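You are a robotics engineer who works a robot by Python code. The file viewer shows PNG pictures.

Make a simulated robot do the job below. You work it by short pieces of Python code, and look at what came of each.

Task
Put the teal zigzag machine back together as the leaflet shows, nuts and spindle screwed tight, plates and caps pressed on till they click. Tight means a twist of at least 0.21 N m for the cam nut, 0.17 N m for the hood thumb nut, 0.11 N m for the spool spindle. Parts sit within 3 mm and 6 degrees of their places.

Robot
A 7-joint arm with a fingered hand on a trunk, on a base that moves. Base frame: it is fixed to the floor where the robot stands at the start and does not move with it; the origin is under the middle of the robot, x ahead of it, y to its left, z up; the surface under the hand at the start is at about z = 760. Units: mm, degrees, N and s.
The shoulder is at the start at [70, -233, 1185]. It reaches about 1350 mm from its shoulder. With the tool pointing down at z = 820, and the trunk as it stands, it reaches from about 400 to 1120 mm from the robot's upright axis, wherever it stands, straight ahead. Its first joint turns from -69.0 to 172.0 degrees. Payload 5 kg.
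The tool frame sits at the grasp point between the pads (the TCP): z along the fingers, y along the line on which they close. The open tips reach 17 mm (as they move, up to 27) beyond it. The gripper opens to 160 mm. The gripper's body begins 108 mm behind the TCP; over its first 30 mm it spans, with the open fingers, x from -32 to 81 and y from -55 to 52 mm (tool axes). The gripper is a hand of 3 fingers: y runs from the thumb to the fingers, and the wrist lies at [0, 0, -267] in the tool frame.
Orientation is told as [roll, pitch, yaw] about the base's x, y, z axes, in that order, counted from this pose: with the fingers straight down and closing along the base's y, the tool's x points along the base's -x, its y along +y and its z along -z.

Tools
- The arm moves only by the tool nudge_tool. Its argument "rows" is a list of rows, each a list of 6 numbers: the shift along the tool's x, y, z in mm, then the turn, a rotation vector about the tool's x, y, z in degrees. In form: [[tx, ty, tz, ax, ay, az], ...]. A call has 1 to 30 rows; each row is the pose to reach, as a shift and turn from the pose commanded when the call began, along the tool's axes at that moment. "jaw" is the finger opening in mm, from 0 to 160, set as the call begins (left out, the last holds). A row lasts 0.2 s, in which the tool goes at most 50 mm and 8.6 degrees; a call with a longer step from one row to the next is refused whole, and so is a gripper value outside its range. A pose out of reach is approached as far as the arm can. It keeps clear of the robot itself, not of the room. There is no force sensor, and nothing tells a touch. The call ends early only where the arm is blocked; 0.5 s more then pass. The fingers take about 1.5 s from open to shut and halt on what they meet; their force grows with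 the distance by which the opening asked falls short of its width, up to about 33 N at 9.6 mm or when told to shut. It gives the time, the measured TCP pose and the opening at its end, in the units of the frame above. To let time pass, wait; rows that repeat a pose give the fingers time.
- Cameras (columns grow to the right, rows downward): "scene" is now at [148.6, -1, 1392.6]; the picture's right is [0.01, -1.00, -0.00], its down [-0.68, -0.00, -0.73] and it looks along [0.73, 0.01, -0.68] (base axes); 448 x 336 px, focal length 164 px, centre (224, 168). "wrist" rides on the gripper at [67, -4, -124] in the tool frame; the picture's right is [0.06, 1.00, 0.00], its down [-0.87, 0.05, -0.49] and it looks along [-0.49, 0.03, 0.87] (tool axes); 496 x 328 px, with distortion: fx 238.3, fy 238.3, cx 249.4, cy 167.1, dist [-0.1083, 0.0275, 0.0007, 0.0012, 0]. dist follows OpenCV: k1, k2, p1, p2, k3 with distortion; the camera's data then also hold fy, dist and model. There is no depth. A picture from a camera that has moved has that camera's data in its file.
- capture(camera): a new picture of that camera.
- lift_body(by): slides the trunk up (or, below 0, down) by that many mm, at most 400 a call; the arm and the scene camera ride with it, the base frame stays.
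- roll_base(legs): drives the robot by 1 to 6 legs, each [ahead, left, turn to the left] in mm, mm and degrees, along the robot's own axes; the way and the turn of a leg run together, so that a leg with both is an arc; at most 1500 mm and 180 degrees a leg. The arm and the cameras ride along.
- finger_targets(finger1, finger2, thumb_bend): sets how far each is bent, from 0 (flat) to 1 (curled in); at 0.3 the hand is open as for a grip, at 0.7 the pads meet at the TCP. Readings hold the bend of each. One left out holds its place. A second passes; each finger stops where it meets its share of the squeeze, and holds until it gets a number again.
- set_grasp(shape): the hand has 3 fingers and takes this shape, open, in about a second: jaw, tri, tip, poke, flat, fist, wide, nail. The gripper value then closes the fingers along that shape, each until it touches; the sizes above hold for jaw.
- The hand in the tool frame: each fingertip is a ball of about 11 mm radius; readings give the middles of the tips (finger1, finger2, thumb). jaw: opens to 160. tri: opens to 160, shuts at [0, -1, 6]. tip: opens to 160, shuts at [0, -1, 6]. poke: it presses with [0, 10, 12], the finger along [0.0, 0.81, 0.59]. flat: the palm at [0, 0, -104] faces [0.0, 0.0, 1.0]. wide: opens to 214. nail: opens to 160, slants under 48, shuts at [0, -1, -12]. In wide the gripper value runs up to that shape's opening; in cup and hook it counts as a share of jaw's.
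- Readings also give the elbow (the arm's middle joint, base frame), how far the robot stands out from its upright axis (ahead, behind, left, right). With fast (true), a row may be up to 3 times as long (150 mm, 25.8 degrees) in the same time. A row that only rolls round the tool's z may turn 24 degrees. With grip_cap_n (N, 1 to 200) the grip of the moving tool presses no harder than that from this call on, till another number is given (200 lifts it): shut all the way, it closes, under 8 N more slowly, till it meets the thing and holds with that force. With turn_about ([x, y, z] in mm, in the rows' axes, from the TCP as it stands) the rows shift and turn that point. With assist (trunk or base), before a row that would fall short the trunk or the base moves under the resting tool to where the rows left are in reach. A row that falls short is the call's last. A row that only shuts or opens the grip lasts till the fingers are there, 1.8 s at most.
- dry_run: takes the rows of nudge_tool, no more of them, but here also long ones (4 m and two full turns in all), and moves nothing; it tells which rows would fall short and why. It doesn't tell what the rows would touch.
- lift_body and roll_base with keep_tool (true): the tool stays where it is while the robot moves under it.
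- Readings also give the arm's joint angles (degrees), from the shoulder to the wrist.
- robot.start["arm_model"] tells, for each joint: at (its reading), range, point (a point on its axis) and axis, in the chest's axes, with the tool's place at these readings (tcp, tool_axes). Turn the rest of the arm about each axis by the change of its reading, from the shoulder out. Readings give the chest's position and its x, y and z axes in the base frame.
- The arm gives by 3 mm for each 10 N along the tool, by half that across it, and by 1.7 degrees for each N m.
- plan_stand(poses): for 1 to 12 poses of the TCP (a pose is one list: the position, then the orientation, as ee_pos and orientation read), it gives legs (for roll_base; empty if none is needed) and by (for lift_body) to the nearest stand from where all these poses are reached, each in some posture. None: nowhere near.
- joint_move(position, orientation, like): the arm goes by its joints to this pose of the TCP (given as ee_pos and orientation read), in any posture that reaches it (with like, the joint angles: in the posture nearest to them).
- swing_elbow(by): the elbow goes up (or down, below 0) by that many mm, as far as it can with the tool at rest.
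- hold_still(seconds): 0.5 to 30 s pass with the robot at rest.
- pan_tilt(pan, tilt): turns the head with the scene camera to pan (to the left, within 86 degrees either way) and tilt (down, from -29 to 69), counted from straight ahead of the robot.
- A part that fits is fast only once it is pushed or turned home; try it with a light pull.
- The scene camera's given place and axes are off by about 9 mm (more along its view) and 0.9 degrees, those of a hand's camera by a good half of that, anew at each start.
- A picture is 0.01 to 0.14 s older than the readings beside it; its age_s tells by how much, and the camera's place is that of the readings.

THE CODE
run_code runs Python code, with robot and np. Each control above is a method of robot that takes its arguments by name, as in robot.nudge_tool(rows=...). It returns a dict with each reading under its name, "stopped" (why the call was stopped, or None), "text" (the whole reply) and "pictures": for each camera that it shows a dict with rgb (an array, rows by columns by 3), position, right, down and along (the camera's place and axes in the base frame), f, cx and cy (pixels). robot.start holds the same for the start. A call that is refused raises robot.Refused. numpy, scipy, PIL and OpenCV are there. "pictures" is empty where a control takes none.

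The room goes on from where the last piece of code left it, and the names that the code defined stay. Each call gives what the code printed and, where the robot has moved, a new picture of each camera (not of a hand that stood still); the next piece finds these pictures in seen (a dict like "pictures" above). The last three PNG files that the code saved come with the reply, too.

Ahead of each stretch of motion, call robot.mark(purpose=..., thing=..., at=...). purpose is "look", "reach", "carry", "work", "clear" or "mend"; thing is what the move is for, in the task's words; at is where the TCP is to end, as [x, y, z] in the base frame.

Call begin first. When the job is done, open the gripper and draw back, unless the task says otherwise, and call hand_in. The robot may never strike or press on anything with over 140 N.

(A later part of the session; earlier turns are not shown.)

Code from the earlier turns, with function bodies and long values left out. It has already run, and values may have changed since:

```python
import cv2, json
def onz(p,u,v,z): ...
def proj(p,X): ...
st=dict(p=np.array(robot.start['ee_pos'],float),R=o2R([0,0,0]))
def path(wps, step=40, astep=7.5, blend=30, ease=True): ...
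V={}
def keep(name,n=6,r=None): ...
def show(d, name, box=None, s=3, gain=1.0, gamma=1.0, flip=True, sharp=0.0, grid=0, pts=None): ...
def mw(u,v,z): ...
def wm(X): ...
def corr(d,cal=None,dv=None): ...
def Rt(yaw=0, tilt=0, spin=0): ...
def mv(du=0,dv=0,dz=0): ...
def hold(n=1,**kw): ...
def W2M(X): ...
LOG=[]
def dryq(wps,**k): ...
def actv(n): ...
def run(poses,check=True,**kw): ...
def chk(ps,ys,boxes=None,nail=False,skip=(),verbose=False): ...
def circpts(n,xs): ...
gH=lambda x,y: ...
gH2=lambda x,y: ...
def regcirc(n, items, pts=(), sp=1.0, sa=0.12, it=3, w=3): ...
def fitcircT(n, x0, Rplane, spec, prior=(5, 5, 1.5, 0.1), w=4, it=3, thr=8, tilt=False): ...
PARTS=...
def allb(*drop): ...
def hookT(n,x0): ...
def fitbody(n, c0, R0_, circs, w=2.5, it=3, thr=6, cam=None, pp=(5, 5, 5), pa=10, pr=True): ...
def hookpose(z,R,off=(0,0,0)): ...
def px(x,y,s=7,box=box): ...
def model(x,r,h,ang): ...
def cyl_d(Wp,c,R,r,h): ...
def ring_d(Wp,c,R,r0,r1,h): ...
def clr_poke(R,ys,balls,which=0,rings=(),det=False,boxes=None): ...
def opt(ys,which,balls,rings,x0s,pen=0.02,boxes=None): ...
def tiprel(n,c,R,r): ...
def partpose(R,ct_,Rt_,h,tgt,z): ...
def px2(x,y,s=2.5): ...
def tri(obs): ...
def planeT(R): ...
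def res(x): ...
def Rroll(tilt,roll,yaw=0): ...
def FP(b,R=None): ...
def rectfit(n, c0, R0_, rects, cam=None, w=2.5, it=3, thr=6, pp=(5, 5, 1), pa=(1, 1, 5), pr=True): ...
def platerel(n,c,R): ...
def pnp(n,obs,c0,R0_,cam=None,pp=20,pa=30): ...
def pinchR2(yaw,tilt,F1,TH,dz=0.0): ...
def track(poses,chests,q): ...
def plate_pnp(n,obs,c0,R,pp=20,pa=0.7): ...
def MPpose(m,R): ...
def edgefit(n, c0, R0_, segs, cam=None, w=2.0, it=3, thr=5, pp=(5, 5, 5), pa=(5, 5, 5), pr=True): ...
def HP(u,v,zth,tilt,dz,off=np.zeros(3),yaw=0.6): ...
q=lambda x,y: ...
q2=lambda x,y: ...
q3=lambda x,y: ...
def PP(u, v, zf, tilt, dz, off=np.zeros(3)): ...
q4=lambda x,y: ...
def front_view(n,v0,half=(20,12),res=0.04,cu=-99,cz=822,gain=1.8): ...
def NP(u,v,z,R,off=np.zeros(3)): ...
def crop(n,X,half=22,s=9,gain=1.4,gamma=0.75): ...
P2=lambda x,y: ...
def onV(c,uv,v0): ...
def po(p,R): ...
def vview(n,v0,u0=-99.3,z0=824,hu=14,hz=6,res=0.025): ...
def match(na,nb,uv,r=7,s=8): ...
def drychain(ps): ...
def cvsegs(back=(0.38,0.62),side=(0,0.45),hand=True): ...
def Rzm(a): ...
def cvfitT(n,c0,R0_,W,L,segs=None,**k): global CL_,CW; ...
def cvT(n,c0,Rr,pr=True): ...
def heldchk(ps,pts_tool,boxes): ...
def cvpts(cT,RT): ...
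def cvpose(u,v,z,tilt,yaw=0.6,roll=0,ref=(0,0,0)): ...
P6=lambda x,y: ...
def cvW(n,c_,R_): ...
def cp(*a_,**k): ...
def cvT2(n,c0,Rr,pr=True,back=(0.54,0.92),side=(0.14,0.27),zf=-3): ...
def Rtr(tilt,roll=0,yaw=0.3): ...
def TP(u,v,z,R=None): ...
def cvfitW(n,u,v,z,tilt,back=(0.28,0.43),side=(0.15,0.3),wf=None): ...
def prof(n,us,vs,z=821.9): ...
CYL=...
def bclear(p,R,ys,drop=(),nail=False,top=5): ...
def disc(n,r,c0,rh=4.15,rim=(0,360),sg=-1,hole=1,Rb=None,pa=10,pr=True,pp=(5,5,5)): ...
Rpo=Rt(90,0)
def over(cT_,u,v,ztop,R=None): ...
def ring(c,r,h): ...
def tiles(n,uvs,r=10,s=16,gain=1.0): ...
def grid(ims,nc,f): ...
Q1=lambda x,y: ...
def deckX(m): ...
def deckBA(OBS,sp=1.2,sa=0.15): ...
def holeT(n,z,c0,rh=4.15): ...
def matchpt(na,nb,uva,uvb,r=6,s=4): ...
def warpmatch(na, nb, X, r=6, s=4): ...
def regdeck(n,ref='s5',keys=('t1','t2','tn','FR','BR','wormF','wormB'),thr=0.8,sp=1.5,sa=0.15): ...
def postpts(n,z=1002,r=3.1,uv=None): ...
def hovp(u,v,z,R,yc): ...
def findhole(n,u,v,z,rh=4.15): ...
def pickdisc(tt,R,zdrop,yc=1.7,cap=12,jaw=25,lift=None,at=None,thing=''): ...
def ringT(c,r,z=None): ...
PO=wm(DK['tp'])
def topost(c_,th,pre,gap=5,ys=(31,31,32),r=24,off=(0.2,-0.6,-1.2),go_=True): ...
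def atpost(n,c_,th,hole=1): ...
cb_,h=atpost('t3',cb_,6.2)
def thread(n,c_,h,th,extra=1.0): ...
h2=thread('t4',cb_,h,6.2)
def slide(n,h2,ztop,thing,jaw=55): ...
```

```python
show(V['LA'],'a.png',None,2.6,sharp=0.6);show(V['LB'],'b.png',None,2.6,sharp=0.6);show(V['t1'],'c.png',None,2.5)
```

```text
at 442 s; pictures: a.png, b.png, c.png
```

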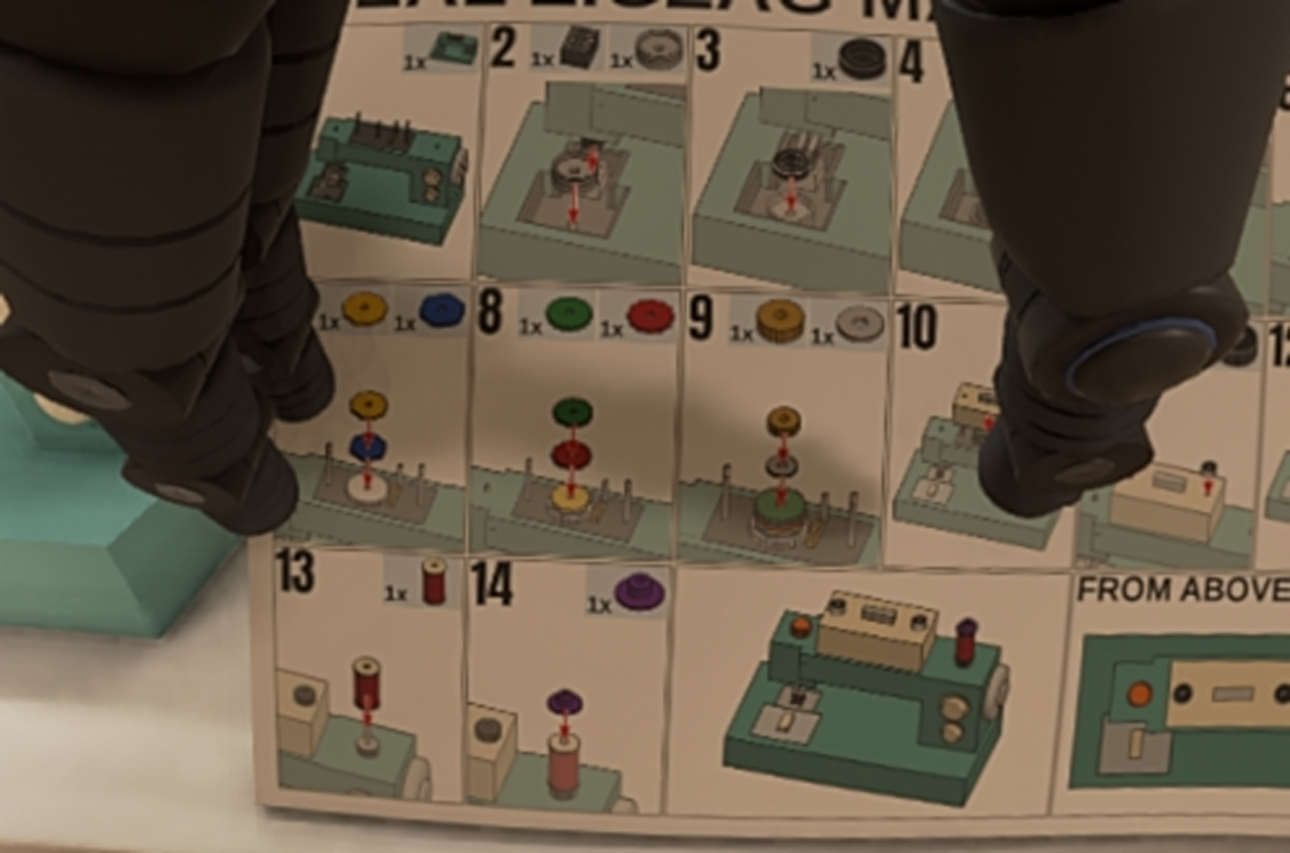

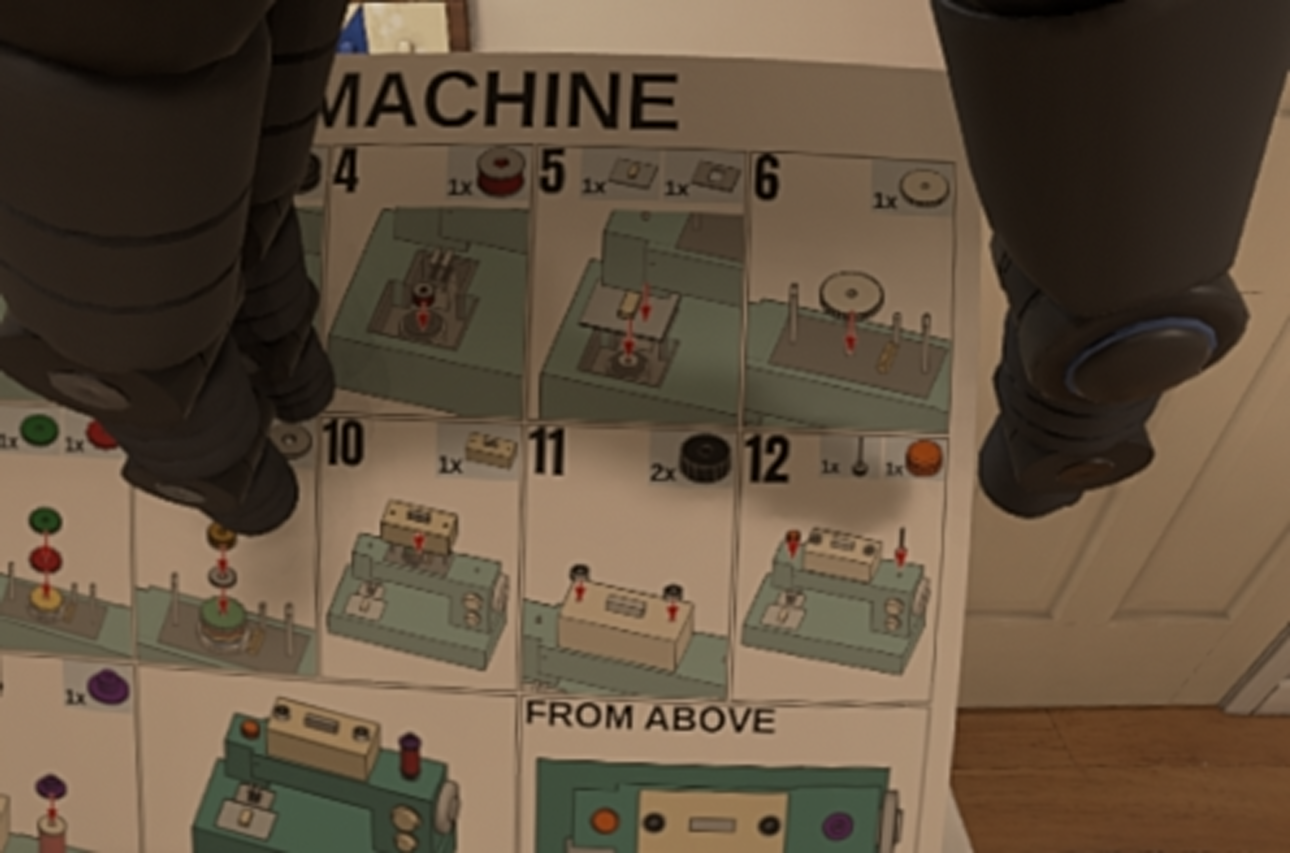

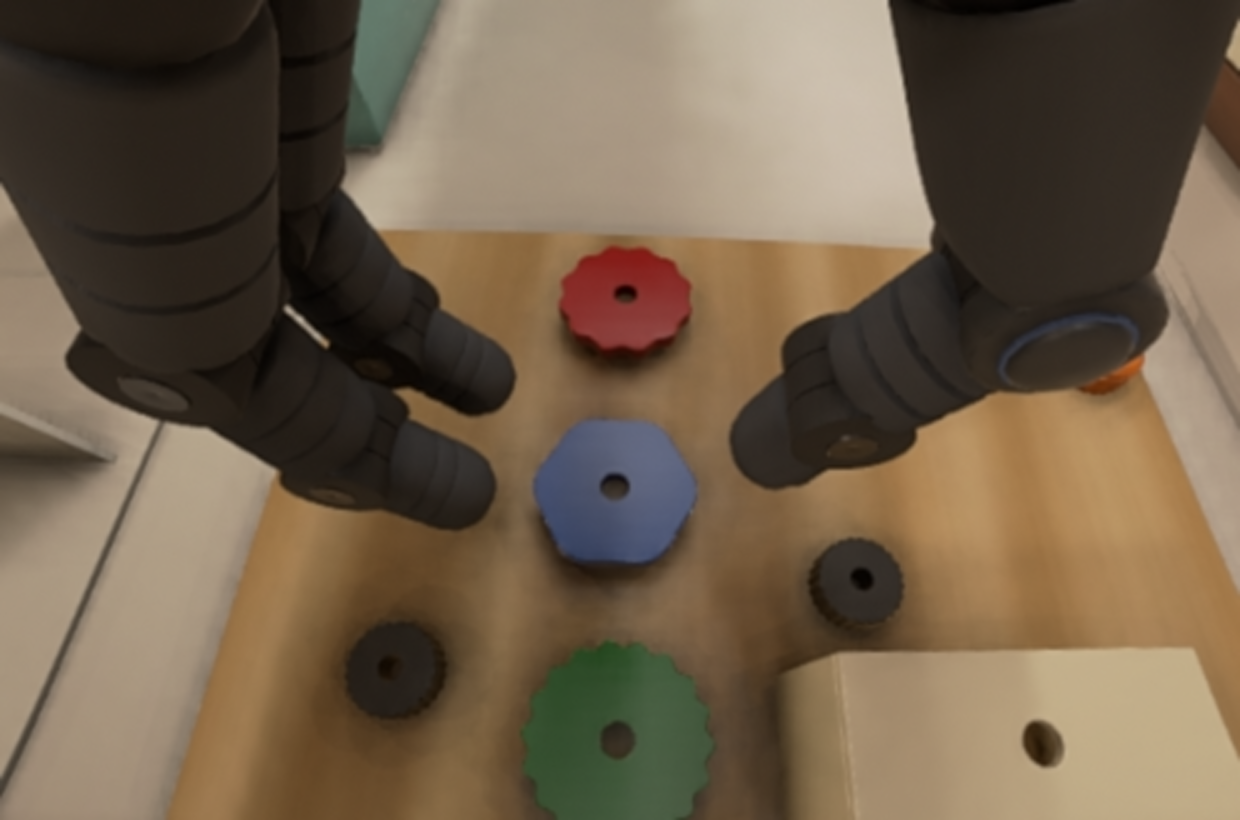

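```python
for yaw in (0,10,20,30,40,50):
    R=Rt(yaw,0);p=hovp(578,195.5,784,R,1.7)
    print(yaw,bclear(p,R,(38,38,40),drop=('yellow',)),dryq([(p,R)]))
Ry=Rt(20,0);hv=hovp(578,195.5,785,Ry,1.7)+[0,0,36]
wps=[(st['p']+mv(0,0,62),Rpo),(mw(100,45,1066),Rt(85,0)),(mw(300,120,1040),Rt(60,0)),(mw(540,185,885),Rt(24,0)),(hv,Ry)]
ps=path(wps,step=45,astep=7,blend=45);chk(ps,(38,38,40),allb());print(dryq(wps))
print(bclear(hv,Ry,(38,38,40)))
```

```text
0 [(18.0, 'hood', 'f21'), (26.3, 'brass', 'f10'), (35.6, 'ped', 'f10'), (44.5, 'handle', 'f22'), (55.4, 'spindle', 'th0')] ok
10 [(19.8, 'brass', 'f10'), (25.8, 'hood', 'f20'), (29.6, 'ped', 'f10'), (53.5, 'spindle2', 'cam'), (55.2, 'handle', 'f22')] ok
20 [(13.0, 'brass', 'f10'), (24.1, 'ped', 'f11'), (32.6, 'hood', 'f20'), (47.3, 'spindle2', 'cam'), (55.7, 'green', 'f21')] ok
30 [(6.1, 'brass', 'f10'), (20.5, 'ped', 'f11'), (36.3, 'hood', 'th0'), (45.5, 'spindle2', 'cam'), (58.0, 'green', 'f21')] ok
40 [(-0.6, 'brass', 'f10'), (19.7, 'ped', 'f11'), (29.9, 'hood', 'th0'), (47.8, 'spindle2', 'cam'), (62.7, 'green', 'f21')] ok
50 [(-6.7, 'brass', 'f10'), (21.6, 'ped', 'f11'), (23.1, 'hood', 'th0'), (47.6, 'spindle2', 'cam'), (69.3, 'green', 'f21')] ok
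18 rows [(17.9, 'stud2', 'f10', 2), (20.5, 'pin', 'th0', 0), (20.9, 'post', 'f20', 0), (23.0, 'yellow', 'f10', 17), (26.3, 'worm', 'f10', 0), (28.4, 'brass', 'f10', 17), (28.5, 'arm', 'th0', 0)]
ok
[(26.7, 'yellow', 'f10'), (32.3, 'brass', 'f10'), (32.6, 'hood', 'f20'), (44.9, 'ped', 'f10'), (63.3, 'handle', 'f20')]
at 442 s; pictures: scene, wrist
```

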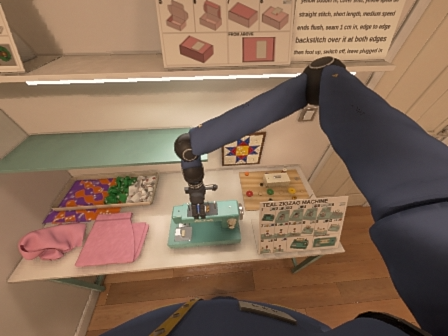

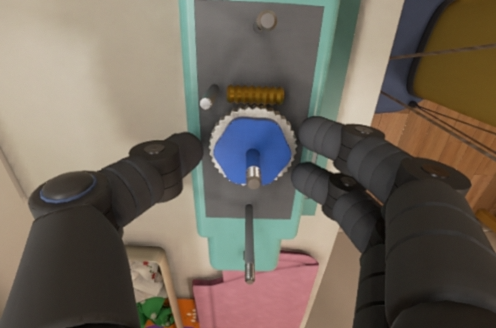

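```python
Ry=Rt(15,0);hv=hovp(578,195.5,785,Ry,1.7)+[0,0,36]
wps=[(st['p']+mv(0,0,66),Rpo),(mw(100,45,1066),Rt(85,0)),(mw(300,120,1040),Rt(58,0)),(mw(555,188,885),Rt(19,0)),(hv,Ry)]
ps=path(wps,step=45,astep=7,blend=45);chk(ps,(38,38,40),allb())
robot.mark(purpose='reach',thing='yellow cam',at=list(hv-[0,0,37]))
run(ps)
keep('u1');xh,tt=findhole('u1',578,195.5,781.3);print(xh)
show(V['u1'],'a.png',None,2.5)
```

```text
18 rows [(20.2, 'stud2', 'f10', 2), (20.5, 'pin', 'th0', 0), (20.9, 'post', 'f20', 0), (23.1, 'yellow', 'f10', 17), (26.5, 'worm', 'f10', 0), (28.7, 'arm', 'th0', 0), (29.2, 'hood', 'f20', 17)]
t=446.4 pos=[843.9, -206.7, 821.9] ori=[0.2, 0.0, 29.4] w=54.7 stop=None err [-1.58 -1.74  0.9 ] [0.17 0.1  0.1 ]
circle [578.15 197.49 781.3    4.14] D=8.3 n [72] rms px 0.12
in tool [-2.64  3.25 40.71]
[578.15 197.49 781.3    4.14]
at 446 s; pictures: scene, wrist, a.png
```

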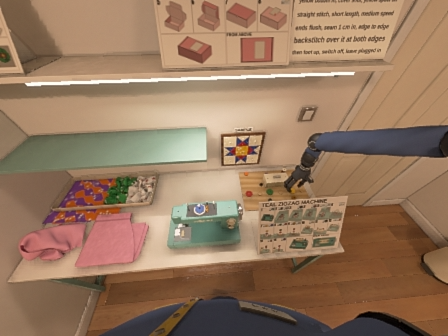

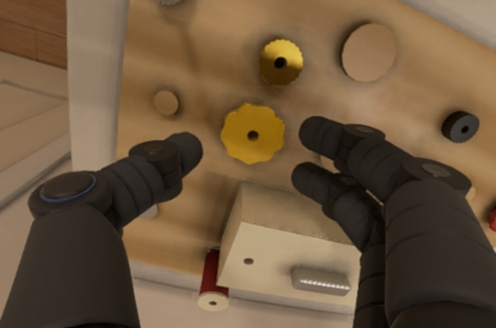

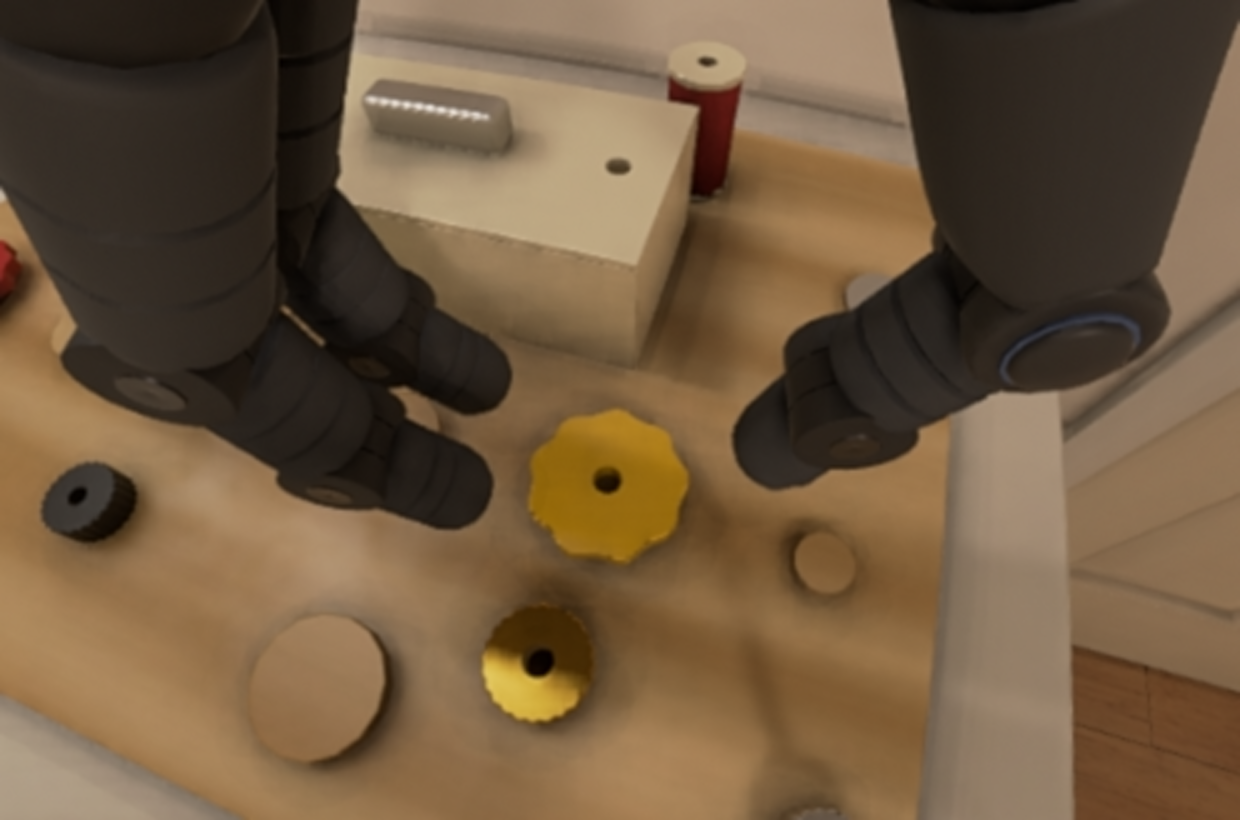

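```python
print(V['t1']['meas'][0],V['t1']['cmd'][0])
tg=pickdisc(tt,Ry,36.7,at=mw(2,2,980),thing='yellow cam',lift=mv(-4,-2,0))
keep('u2');c=holeT('u2',5.1,(0.5,2));print(c,st['r']['fingertips'])
show(V['u2'],'a.png',(150,60,360,240),5,sharp=0.4)
```

```text
[791.9  -1.2 821.3] [791.88   0.31 821.  ]
t=447.5 pos=[846.4, -203.1, 786.1] ori=[0.2, -0.1, 29.4] w=55.1 stop=None err [-0.62 -0.79  1.8 ] [0.22 0.01 0.1 ]
t=448.2 pos=[846.9, -203.2, 786.2] ori=[-0.1, -0.2, 29.5] w=40.6 stop=None err [-0.12 -0.89  1.9 ] [ 0.01 -0.22  0.2 ]
[[14.1, 29.7, 6.1], [-15.2, 28.4, 6.7], [0.3, -33.3, 4.6]]
t=449.3 pos=[843.0, -199.5, 814.6] ori=[0.2, -0.2, 29.4] w=40.3 stop=None err [-1.1  -0.57  0.3 ] [ 0.27 -0.08  0.1 ]
[1.25 2.56 5.1 ] [[14.1, 29.7, 6.1], [-15.2, 28.4, 6.7], [0.5, -31.1, 4.5]]
at 449 s; pictures: scene, wrist, a.png
```

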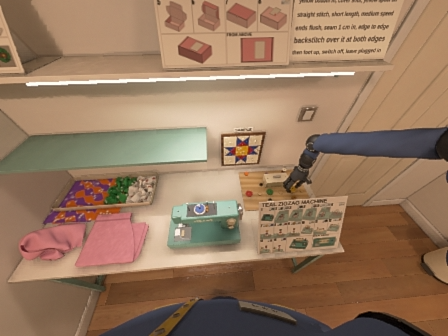

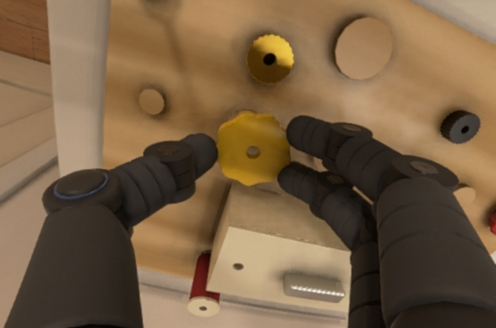

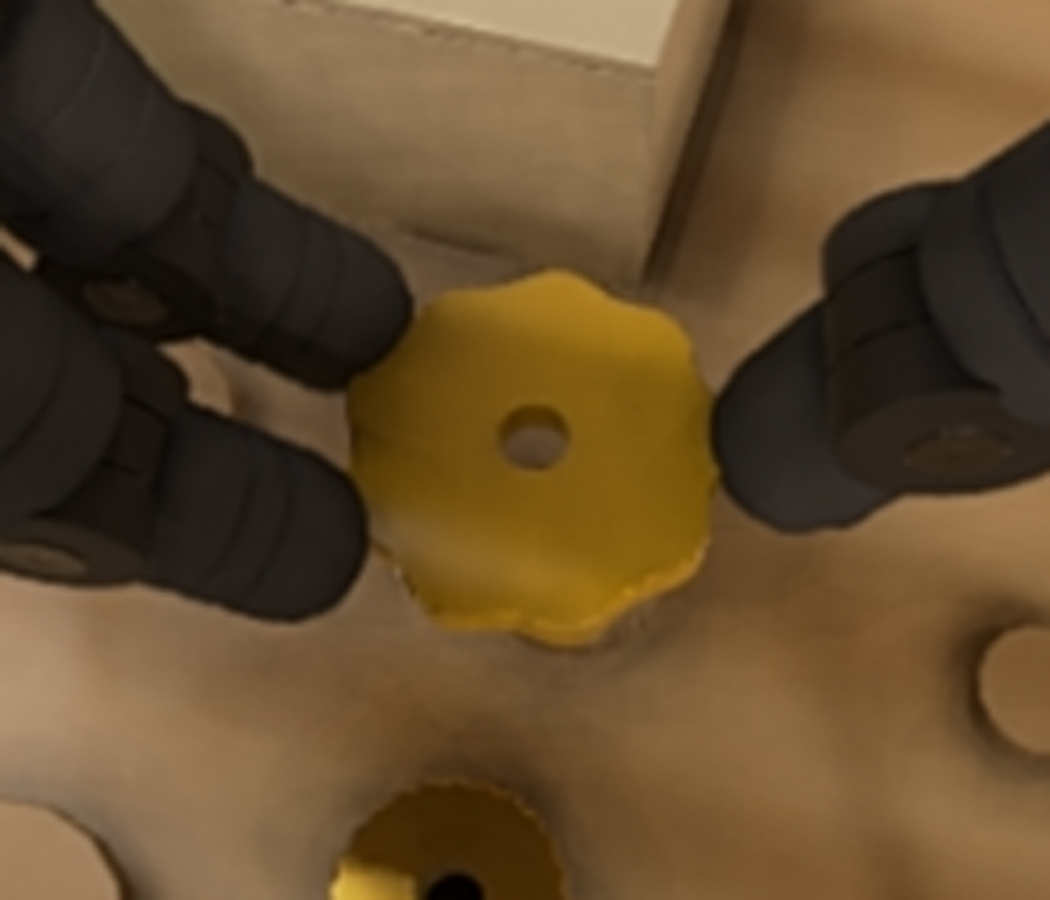

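```python
def outline(n,col,uv0,rmax=60,n_=180):
    # subpixel outline of a coloured disc along rays
    a=V[n]['f32'];f=col(a).astype(np.float32);out=[]
    for t in np.linspace(0,2*np.pi,n_,endpoint=False):
        r=np.arange(12,rmax,0.1);xs=uv0[0]+r*np.cos(t);ys=uv0[1]+r*np.sin(t)
        g=cv2.remap(f,xs[None].astype(np.float32),ys[None].astype(np.float32),cv2.INTER_LINEAR)[0]
        i=np.argmax(g<0)
        out.append((xs[i],ys[i]))
    return np.array(out)
ycol=lambda a:0.33-(a[...,2]+4)/(a[...,0]+4)
def toolpts(n,uv,z):
    d=V[n];p,R=actv(n);c=corr(d)
    o=[]
    for u,v in uv:
        A=onz(c,u,v,p[2]-z);o.append(R.T@(A-p))
    return np.array(o)
for n,z,c0 in (('u1',40.7,tt),('u2',5.1,c)):
    V[n]['dv']=np.zeros(6);p,R=actv(n);uv0=proj(corr(V[n]),p+R@np.array(c0))[0]
    uv=outline(n,ycol,uv0);T=toolpts(n,uv,z);r=np.hypot(T[:,0]-c0[0],T[:,1]-c0[1])
    print(n,np.round([r[i:i+20].max() for i in range(0,180,20)],1),np.round([r[i:i+20].min() for i in range(0,180,20)],1))
p,R=actv('u2');show(V['u2'],'a.png',(205,100,305,200),9,sharp=0.4,pts=np.r_[uv,proj(corr(V['u2']),p+ring(c,4.15,0)@R.T)])
```

```text
u1 [24.1 23.3 23.5 23.7 24.5 25.3 25.5 25.1 24.2] [22.  21.6 21.5 22.  22.2 23.7 23.8 22.7 22.4]
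u2 [25.1 23.2 24.2 24.1 22.9 25.6 26.3 25.2 23.1] [21.8 21.4 21.5 22.  21.5 22.6 23.9 16.9 16.9]
at 449 s; pictures: a.png
```

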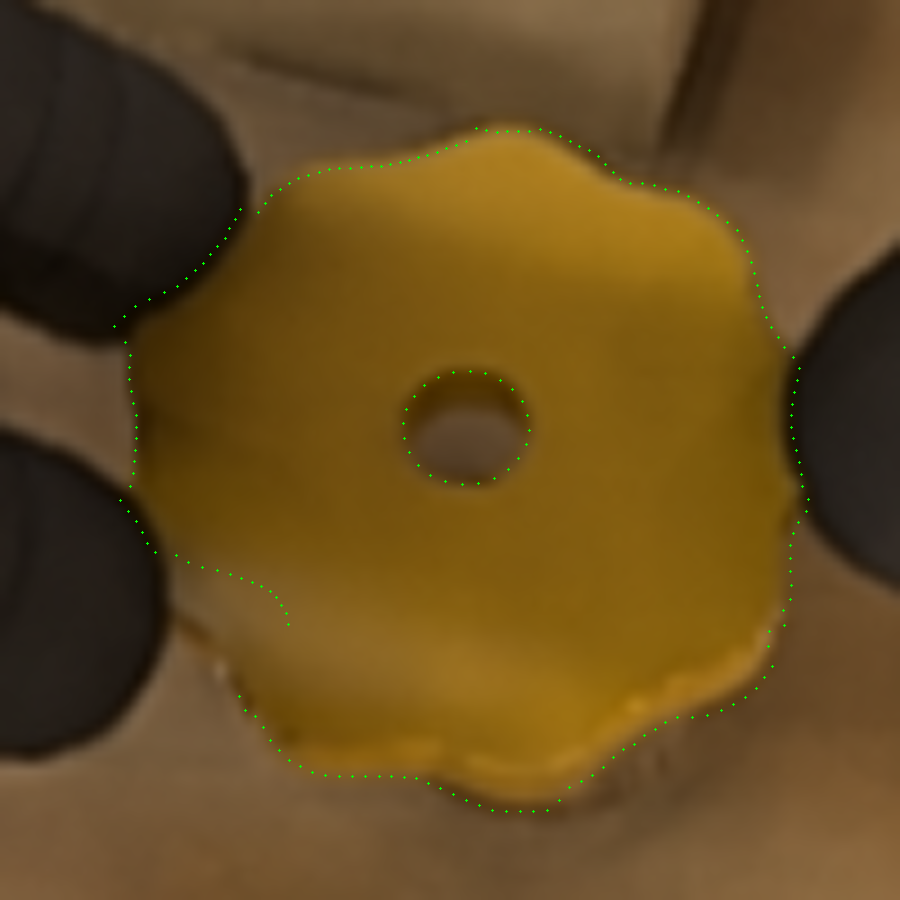

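```python
PARTS.pop('yellow');CYL.pop('yellow')
pre=[(mw(540,175,900),Rt(24,0)),(mw(300,115,1045),Rt(60,0))]
topost(c,6.2,pre,go_=False)
```

```text
19 rows [(15.4, 'post', 'f10', 18), (22.7, 'stud2', 'f10', 15), (25.7, 'pin', 'th0', 18), (30.4, 'stud1', 'f20', 18), (34.0, 'hood', 'f20', 0), (37.1, 'worm', 'f10', 18), (43.7, 'brass', 'f10', 0)]
held [(13.4, 'post', 18), (18.5, 'pin', 18), (23.5, 'stud2', 16), (24.3, 'stud1', 18), (26.9, 'hood', 0), (38.1, 'worm', 18)]
at 449 s; pictures: none, as the robot has not moved
```

```python
topost(c,6.2,pre)
c,h=atpost('u3',c,6.2)
show(V['u3'],'a.png',(190,95,320,210),8,gain=1.1,sharp=0.5,pts=postpts('u3'))
```

```text
19 rows [(15.4, 'post', 'f10', 18), (22.7, 'stud2', 'f10', 15), (25.7, 'pin', 'th0', 18), (30.4, 'stud1', 'f20', 18), (34.0, 'hood', 'f20', 0), (37.1, 'worm', 'f10', 18), (43.7, 'brass', 'f10', 0)]
held [(13.4, 'post', 18), (18.5, 'pin', 18), (23.5, 'stud2', 16), (24.3, 'stud1', 18), (26.9, 'hood', 0), (38.1, 'worm', 18)]
t=453.6 pos=[516.4, 309.0, 1015.3] ori=[0.2, -0.2, 103.9] w=39.8 stop=None err [-0.26  0.72 -1.8 ] [ 0.15  0.24 -0.4 ]
u3 dv [ 0.05  0.07  1.17  0.07  0.08 -0.03] {'t1': 0.92, 't2': 0.97, 'tn': 0.99, 'FR': 1.0, 'wormF': 0.99, 'wormB': 0.93} res [-0.2  0.   0.  -0.1  0.   0.  -0.1 -0.   0.  -0.1  0.3  0.4]
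hole [   0.96    2.08 1010.92] post [   2.14    2.12 1002.02] gap 2.7 [0.99 2.5  5.1 ] [[14.1, 29.7, 6.1], [-15.2, 28.4, 6.7], [0.5, -31.1, 4.5]]
at 454 s; pictures: scene, wrist, a.png
```

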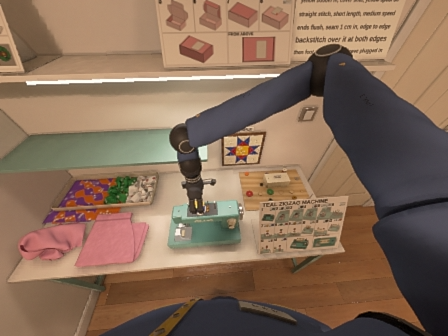

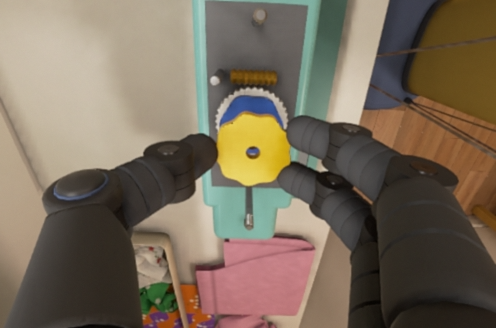

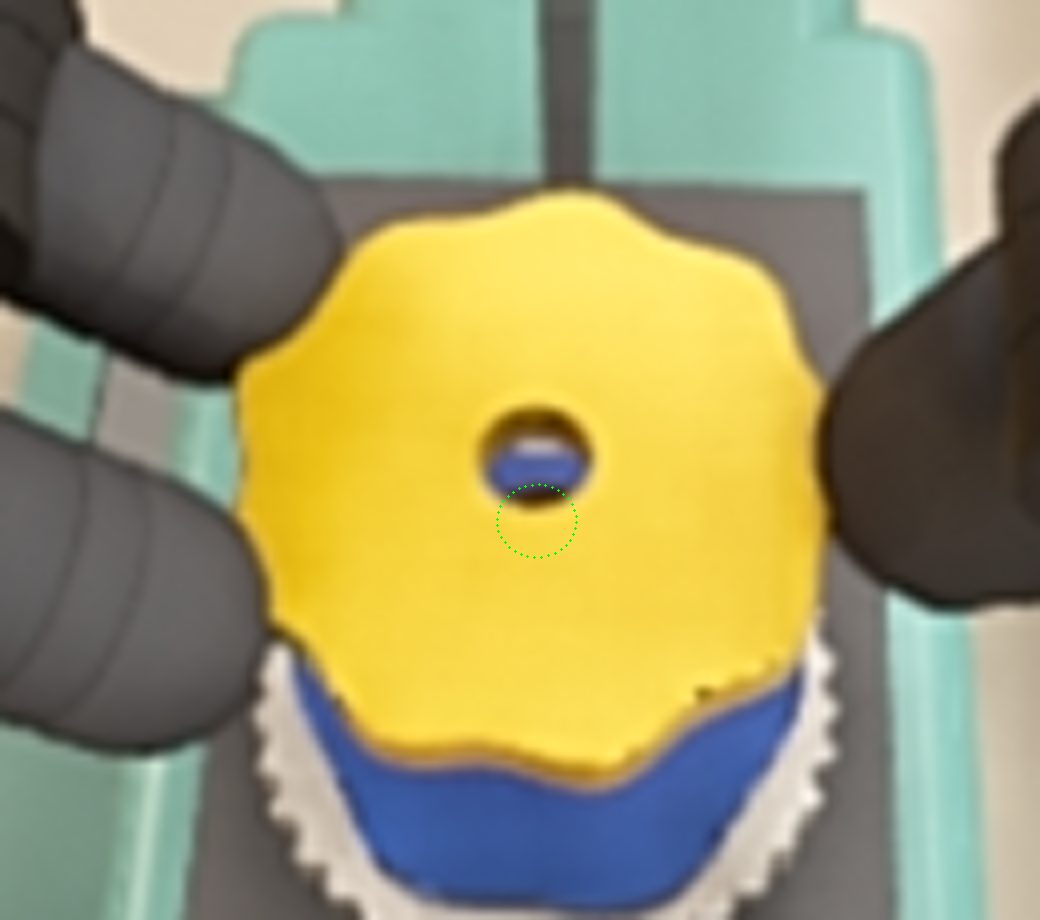

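```python
h2=thread('u4',c,h,6.2)
```

```text
t=454.5 pos=[517.4, 309.2, 1010.4] ori=[0.2, -0.2, 103.9] w=39.1 stop=None err [0.4  2.05 1.22] [ 0.15  0.24 -0.4 ]
u4 dv [-0.01 -0.1   0.71 -0.04  0.07  0.02] {'t1': 0.82, 't2': 0.96, 'tn': 0.98, 'FR': 0.99, 'wormF': 0.95, 'wormB': 0.93} res [-0.1  0.1 -0.1  0.   0.2  0.   0.   0.  -0.1 -0.5  0.2  0. ]
hole [   2.3     3.11 1005.39] [1.1  2.18 5.1 ] [[14.1, 29.7, 6.1], [-14.9, 27.4, 5.4], [-0.3, -31.4, 4.7]]
at 454 s; pictures: scene, wrist, a.png
```

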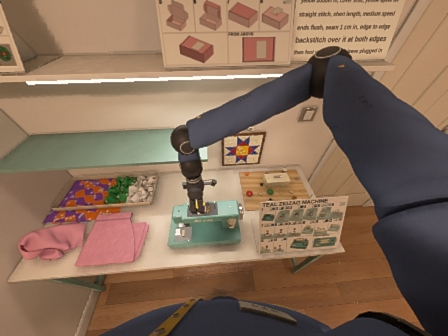

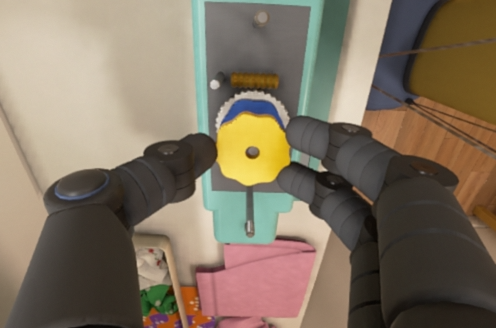

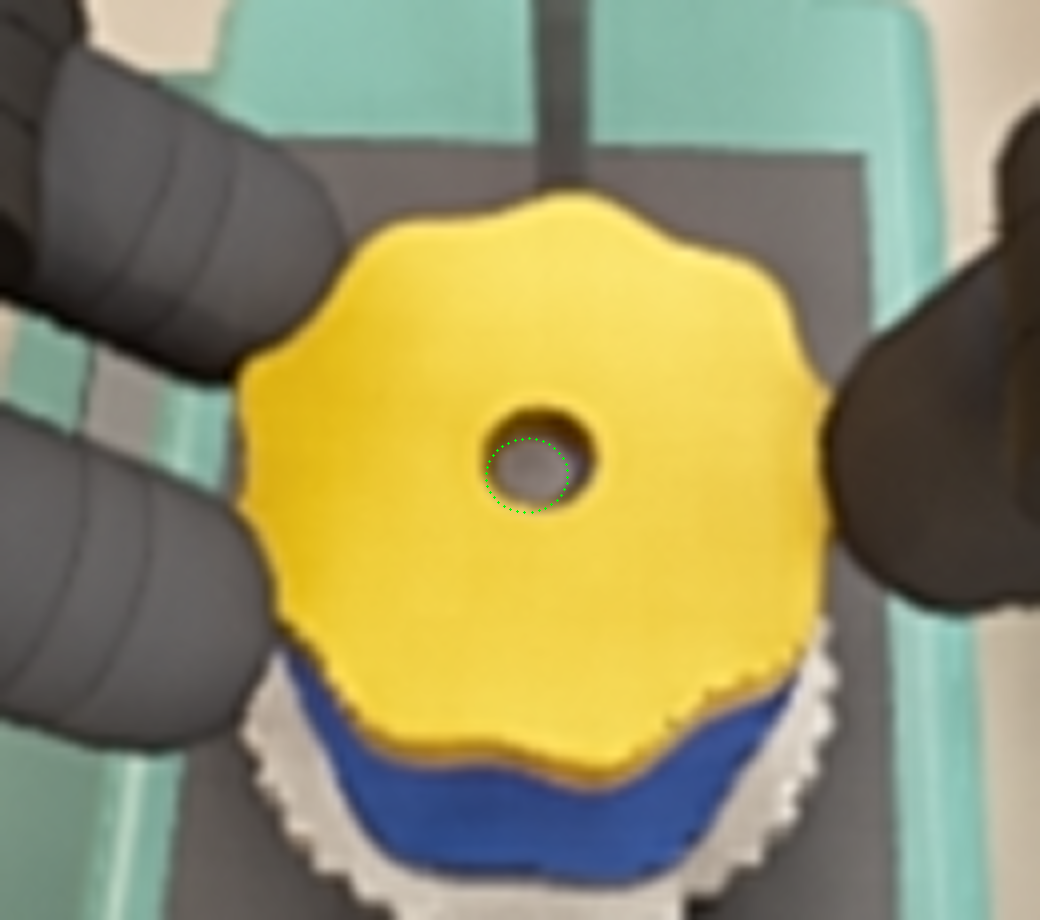

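```python
for p_,R_,r_ in LOG[-14:]:
    print(r_['time_s'],wm(p_).round(1),W2M((np.array(r_['ee_pos']))[None])[0].round(1),r_['orientation'],r_['gripper_width'])
```

```text
432.5 [367.5 194.7 821. ] [369.  194.3 821.3] [0.1, 0.1, 104.0] 53.4
433.8 [367.1 195.5 784. ] [369.4 195.8 786.1] [0.2, 0.1, 104.0] 53.5
434.5 [367.1 195.5 784. ] [369.4 196.3 786.3] [0.1, 0.1, 104.0] 39.6
435.6 [364.1 194.5 814. ] [364.5 193.6 815. ] [0.0, 0.1, 104.0] 40.3
439.0 [   3.9    4.3 1017.1] [   5.1    5.4 1018.3] [0.3, -0.2, 103.9] 40.0
440.0 [   3.8    3.8 1007.3] [   4.4    5.  1007.8] [0.2, -0.3, 103.9] 39.9
441.2 [  3.8   3.5 977.6] [  3.    5.2 978. ] [0.2, -0.3, 103.9] 39.6
442.3 [  3.8   3.5 977.6] [  3.    5.3 977.6] [0.2, -0.3, 103.9] 54.6
446.4 [579.6 195.9 821. ] [580.9 194.  821.9] [0.2, 0.0, 29.4] 54.7
447.5 [577.5 198.1 784.3] [578.1 197.3 786.1] [0.2, -0.1, 29.4] 55.1
448.2 [577.5 198.1 784.3] [578.3 197.7 786.2] [-0.1, -0.2, 29.5] 40.6
449.3 [573.5 196.1 814.3] [573.7 194.9 814.6] [0.2, -0.2, 29.4] 40.3
453.6 [   1.1    4.1 1017.1] [   0.3    4.  1015.3] [0.2, -0.2, 103.9] 39.8
454.5 [   2.3    4.1 1009.2] [   0.4    5.  1010.4] [0.2, -0.2, 103.9] 39.1
at 454 s; pictures: none, as the robot has not moved
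```

```python
def slide(n,h2,ztop,thing,jaw=55,lag=0.8):
    p2=st['p'].copy();lat=mv(0.5*(PO[0]-h2[0]),0.8*(PO[1]-h2[1]),0);L=h2[2]-ztop+lag
    fs=(0.15,0.45,0.8,1.0) if L>18 else ((0.3,0.72,1.0) if L>9 else (0.5,1.0))
    run([(p2+lat+[0,0,-L*f],Rpo) for f in fs]);keep(n+'a');print(st['r']['fingertips'])
    return p2+lat+[0,0,-L]
end=slide('u5',h2,977.0,'yellow cam')
regdeck('u5a',thr=0.75);c5=holeT('u5a',5.1,c);p,R=actv('u5a');print(wm(p+R@c),c5)
show(V['u5a'],'a.png',(170,70,340,220),6,gain=1.0,sharp=0.5)
```

```text
t=455.6 pos=[516.9, 307.0, 979.7] ori=[0.1, -0.4, 104.0] w=39.1 stop=None err [ 0.69 -0.04 -0.28] [ 0.36  0.19 -0.3 ]
[[15.1, 29.7, 5.2], [-14.9, 27.4, 5.4], [-0.3, -31.4, 4.7]]
u5a dv [ 1.51  0.47  0.02  0.11  0.08 -0.05] {'t1': 0.54, 't2': 0.95, 'tn': 0.95, 'wormF': 0.83, 'wormB': 0.93} res [-0.  -0.  -0.  -0.3 -0.   0.3  0.1  0.1]
[  2.64   1.88 975.58] [0.7  1.97 5.1 ]
at 456 s; pictures: scene, wrist, a.png
```

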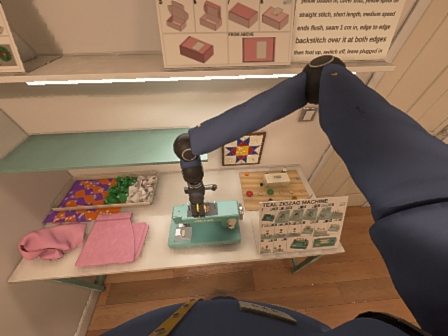

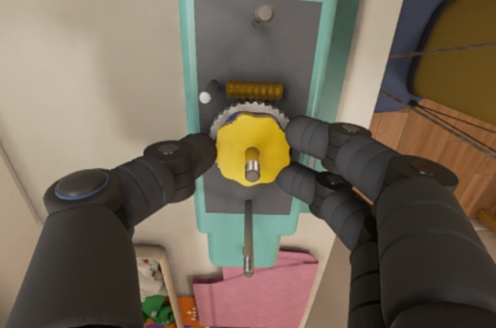

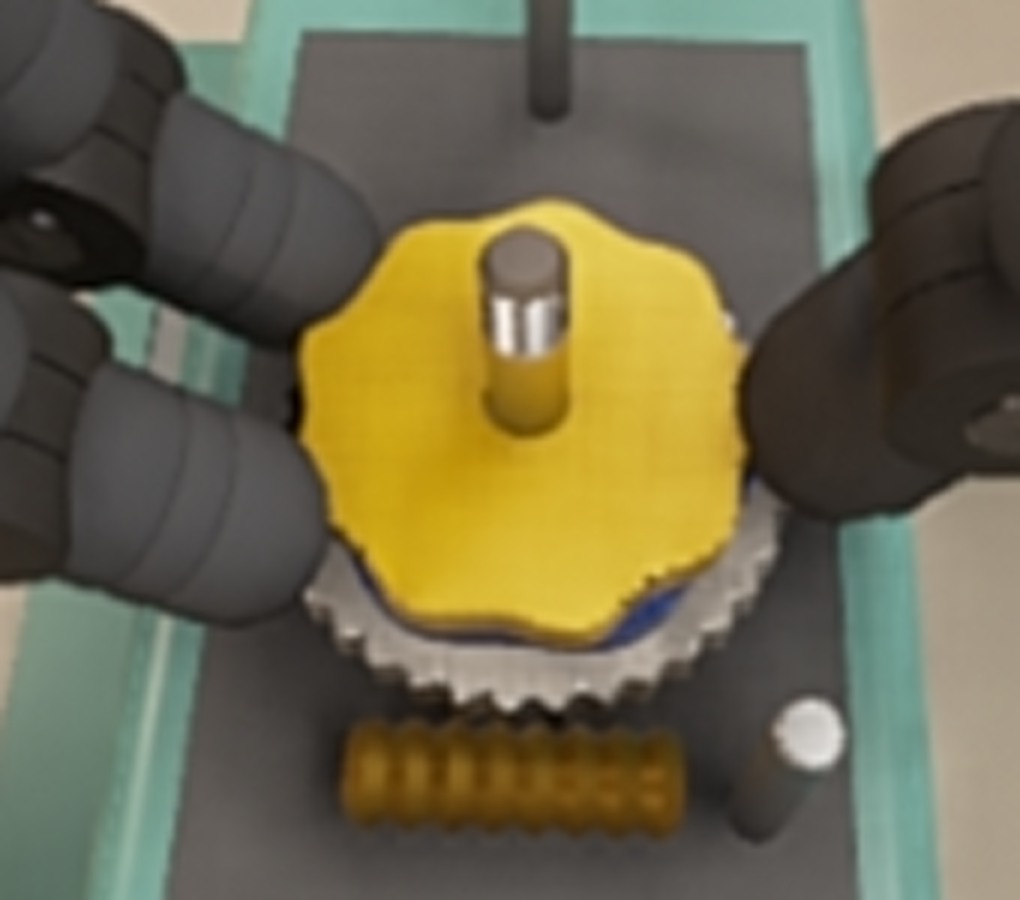

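```python
robot.mark(purpose='clear',thing='yellow cam',at=list(st['p']+[0,0,66]))
hold(1,jaw=55);keep('u5');show(V['u5'],'b.png',(170,70,340,220),6,gain=1.0,sharp=0.5)
Rr=Rt(90,0);hv=hovp(296,193,785,Rr,1.7)+[0,0,36]
print(bclear(hv-[0,0,37],Rr,(38,38,40),drop=('red',)))
wps=[(st['p']+mv(0,0,64),Rpo),(mw(100,45,1066),Rr),(mw(262,150,1010),Rr),(hv+mv(-3,-3,60),Rr),(hv,Rr)]
ps=path(wps,step=45,astep=7,blend=45);chk(ps,(38,38,40),allb());print(dryq(wps))
```

```text
t=456.7 pos=[517.3, 306.8, 980.2] ori=[0.1, 0.3, 104.4] w=55.8 stop=None err [ 1.09 -0.24  0.22] [-0.32  0.02  0.1 ]
[(74.4, 'nut2', 'th0'), (85.0, 'hood', 'cam'), (86.8, 'nut1', 'f11'), (96.5, 'green', 'f10'), (118.8, 'handle', 'cam')]
14 rows [(20.2, 'stud2', 'f10', 2), (21.3, 'post', 'th0', 0), (22.2, 'pin', 'th0', 0), (25.2, 'red', 'f20', 13), (28.5, 'worm', 'f10', 0), (30.6, 'arm', 'th0', 0), (36.4, 'stud1', 'f20', 0)]
ok
at 457 s; pictures: scene, wrist, b.png
```

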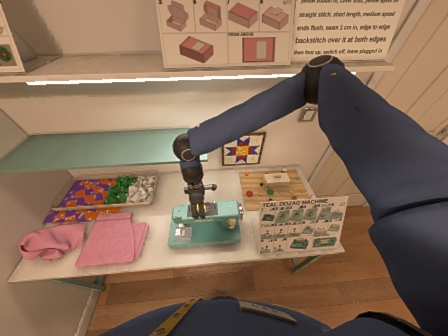

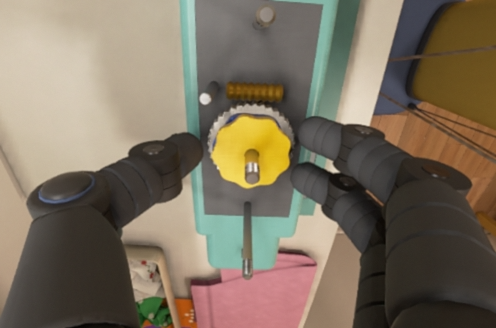

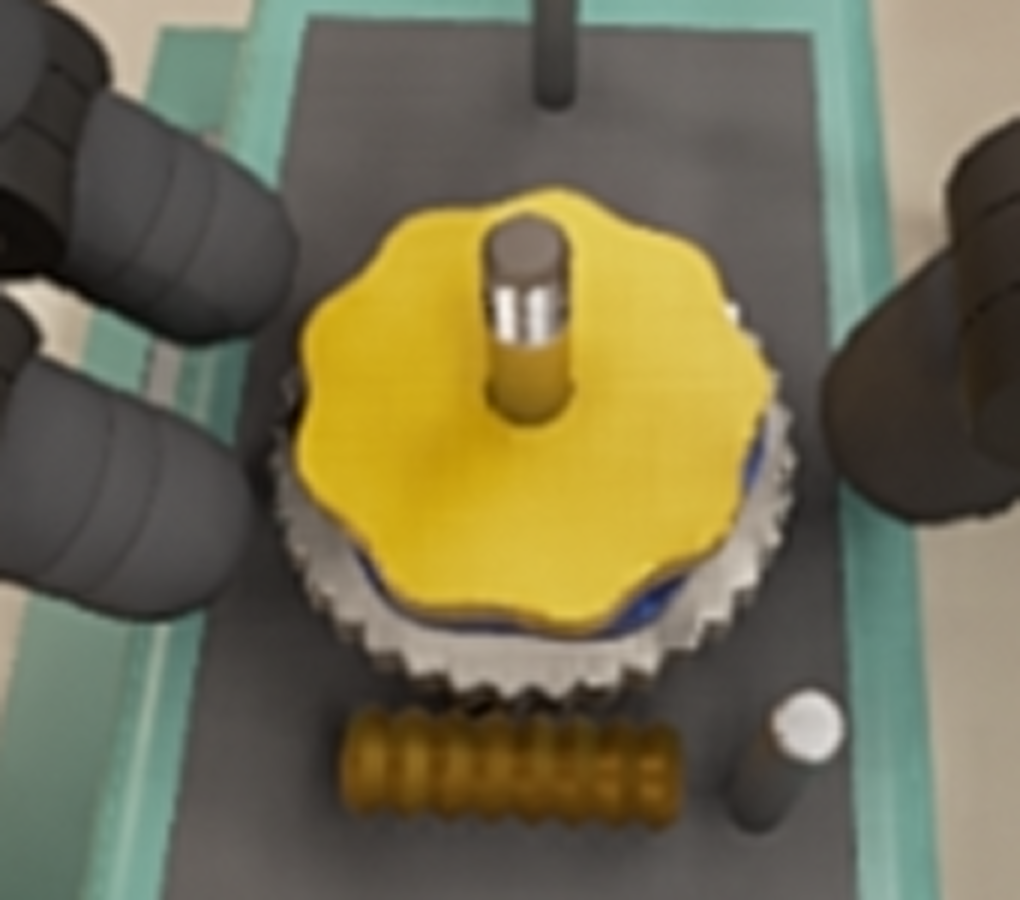

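```python
robot.mark(purpose='reach',thing='red cam',at=list(hv-[0,0,37]))
run(ps)
keep('u6');xh,tt=findhole('u6',296,193,781.3);print(xh)
show(V['u6'],'a.png',None,2.5)
```

```text
t=460.1 pos=[775.7, 67.9, 820.8] ori=[0.1, 0.3, 104.4] w=56.3 stop=None err [ 1.48 -1.69 -0.2 ] [-0.32  0.02  0.1 ]
circle [296.63 193.44 781.3    4.13] D=8.3 n [72] rms px 0.11
in tool [-3.08  2.54 38.19]
[296.63 193.44 781.3    4.13]
at 460 s; pictures: scene, wrist, a.png
```

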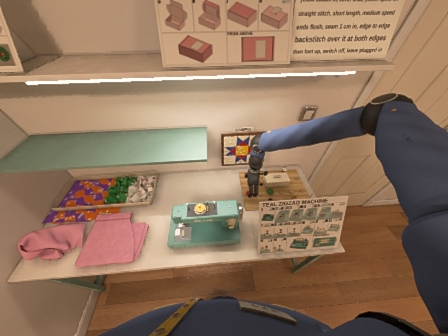

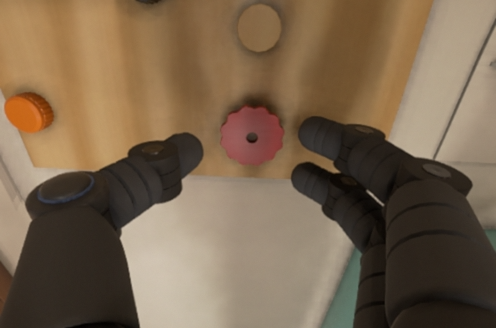

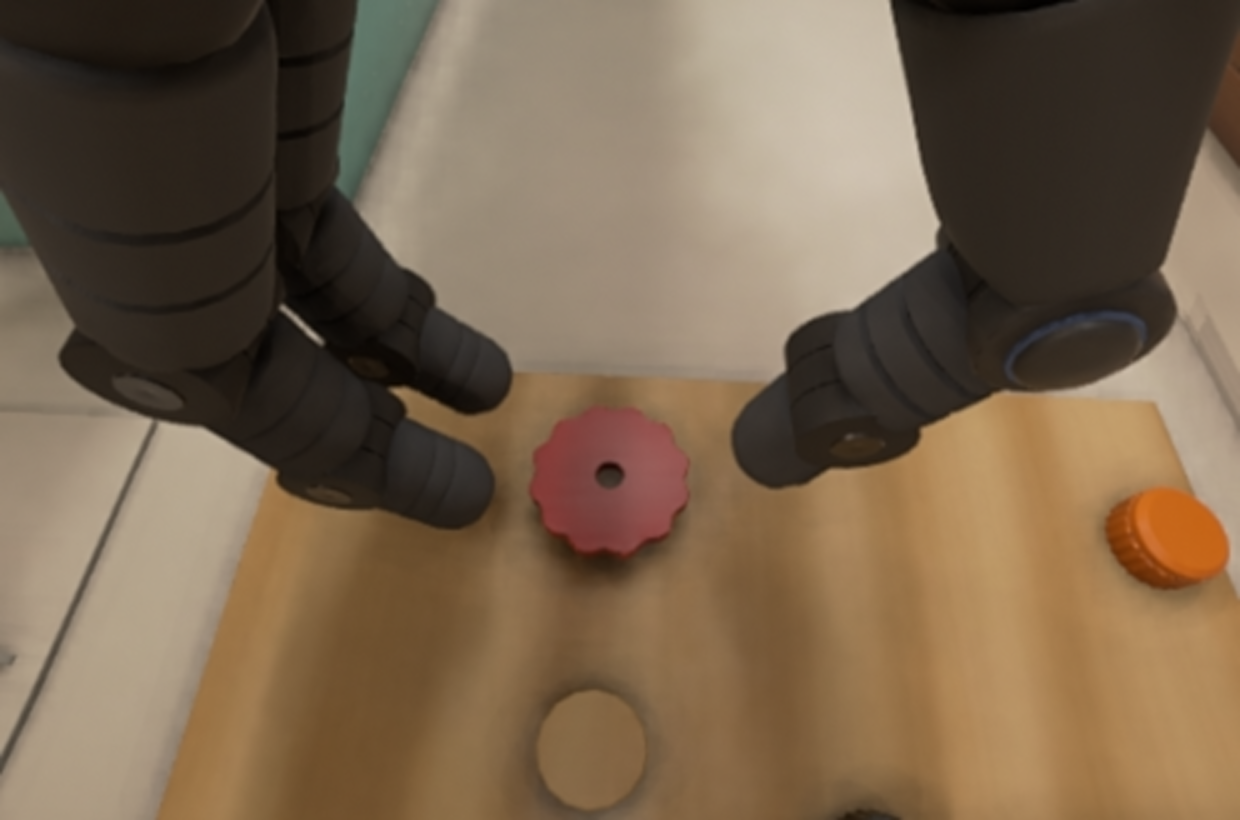

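```python
tg=pickdisc(tt,Rr,36.3,at=mw(2,2,986),thing='red cam',lift=mv(-3,-2,0))
keep('u7');c=holeT('u7',5.1,(0.5,2));print(c,st['r']['fingertips'])
p,R=actv('u7');show(V['u7'],'a.png',(195,95,315,205),8,sharp=0.4,pts=proj(corr(V['u7']),p+np.r_[ring(c,4.15,0),ring(c,23.6,0)]@R.T))
PARTS.pop('red');CYL.pop('red')
pre=[(mw(272,165,960),Rr),(mw(215,110,1045),Rr)]
topost(c,6.2,pre,go_=False)
```

```text
t=461.4 pos=[773.6, 72.2, 785.4] ori=[0.1, 0.2, 104.4] w=55.8 stop=None err [ 0.95 -0.17  0.7 ] [-0.22  0.05  0.1 ]
t=462.1 pos=[774.0, 72.7, 787.2] ori=[-0.1, 0.1, 104.4] w=37.2 stop=None err [1.35 0.33 2.5 ] [-0.07 -0.12  0.1 ]
[[14.4, 30.7, 7.1], [-14.9, 30.2, 6.8], [0.2, -31.6, 6.0]]
t=463.2 pos=[769.1, 74.2, 815.3] ori=[0.1, 0.0, 104.3] w=39.6 stop=None err [-0.87 -0.58  0.6 ] [-0.02  0.1  -0.  ]
[2.68 2.92 5.11] [[13.9, 31.8, 6.0], [-14.7, 29.8, 5.4], [-0.3, -30.8, 4.9]]
14 rows [(14.7, 'post', 'f10', 13), (22.8, 'stud2', 'f10', 10), (26.9, 'pin', 'th0', 13), (29.1, 'stud1', 'f20', 13), (37.4, 'worm', 'f10', 13), (44.0, 'arm', 'th0', 13), (53.1, 'wheel', 'f21', 4)]
held [(13.4, 'post', 13), (18.5, 'pin', 13), (23.0, 'stud2', 11), (24.3, 'stud1', 13), (38.1, 'worm', 13), (49.8, 'arm', 13)]
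at 463 s; pictures: scene, wrist, a.png
```

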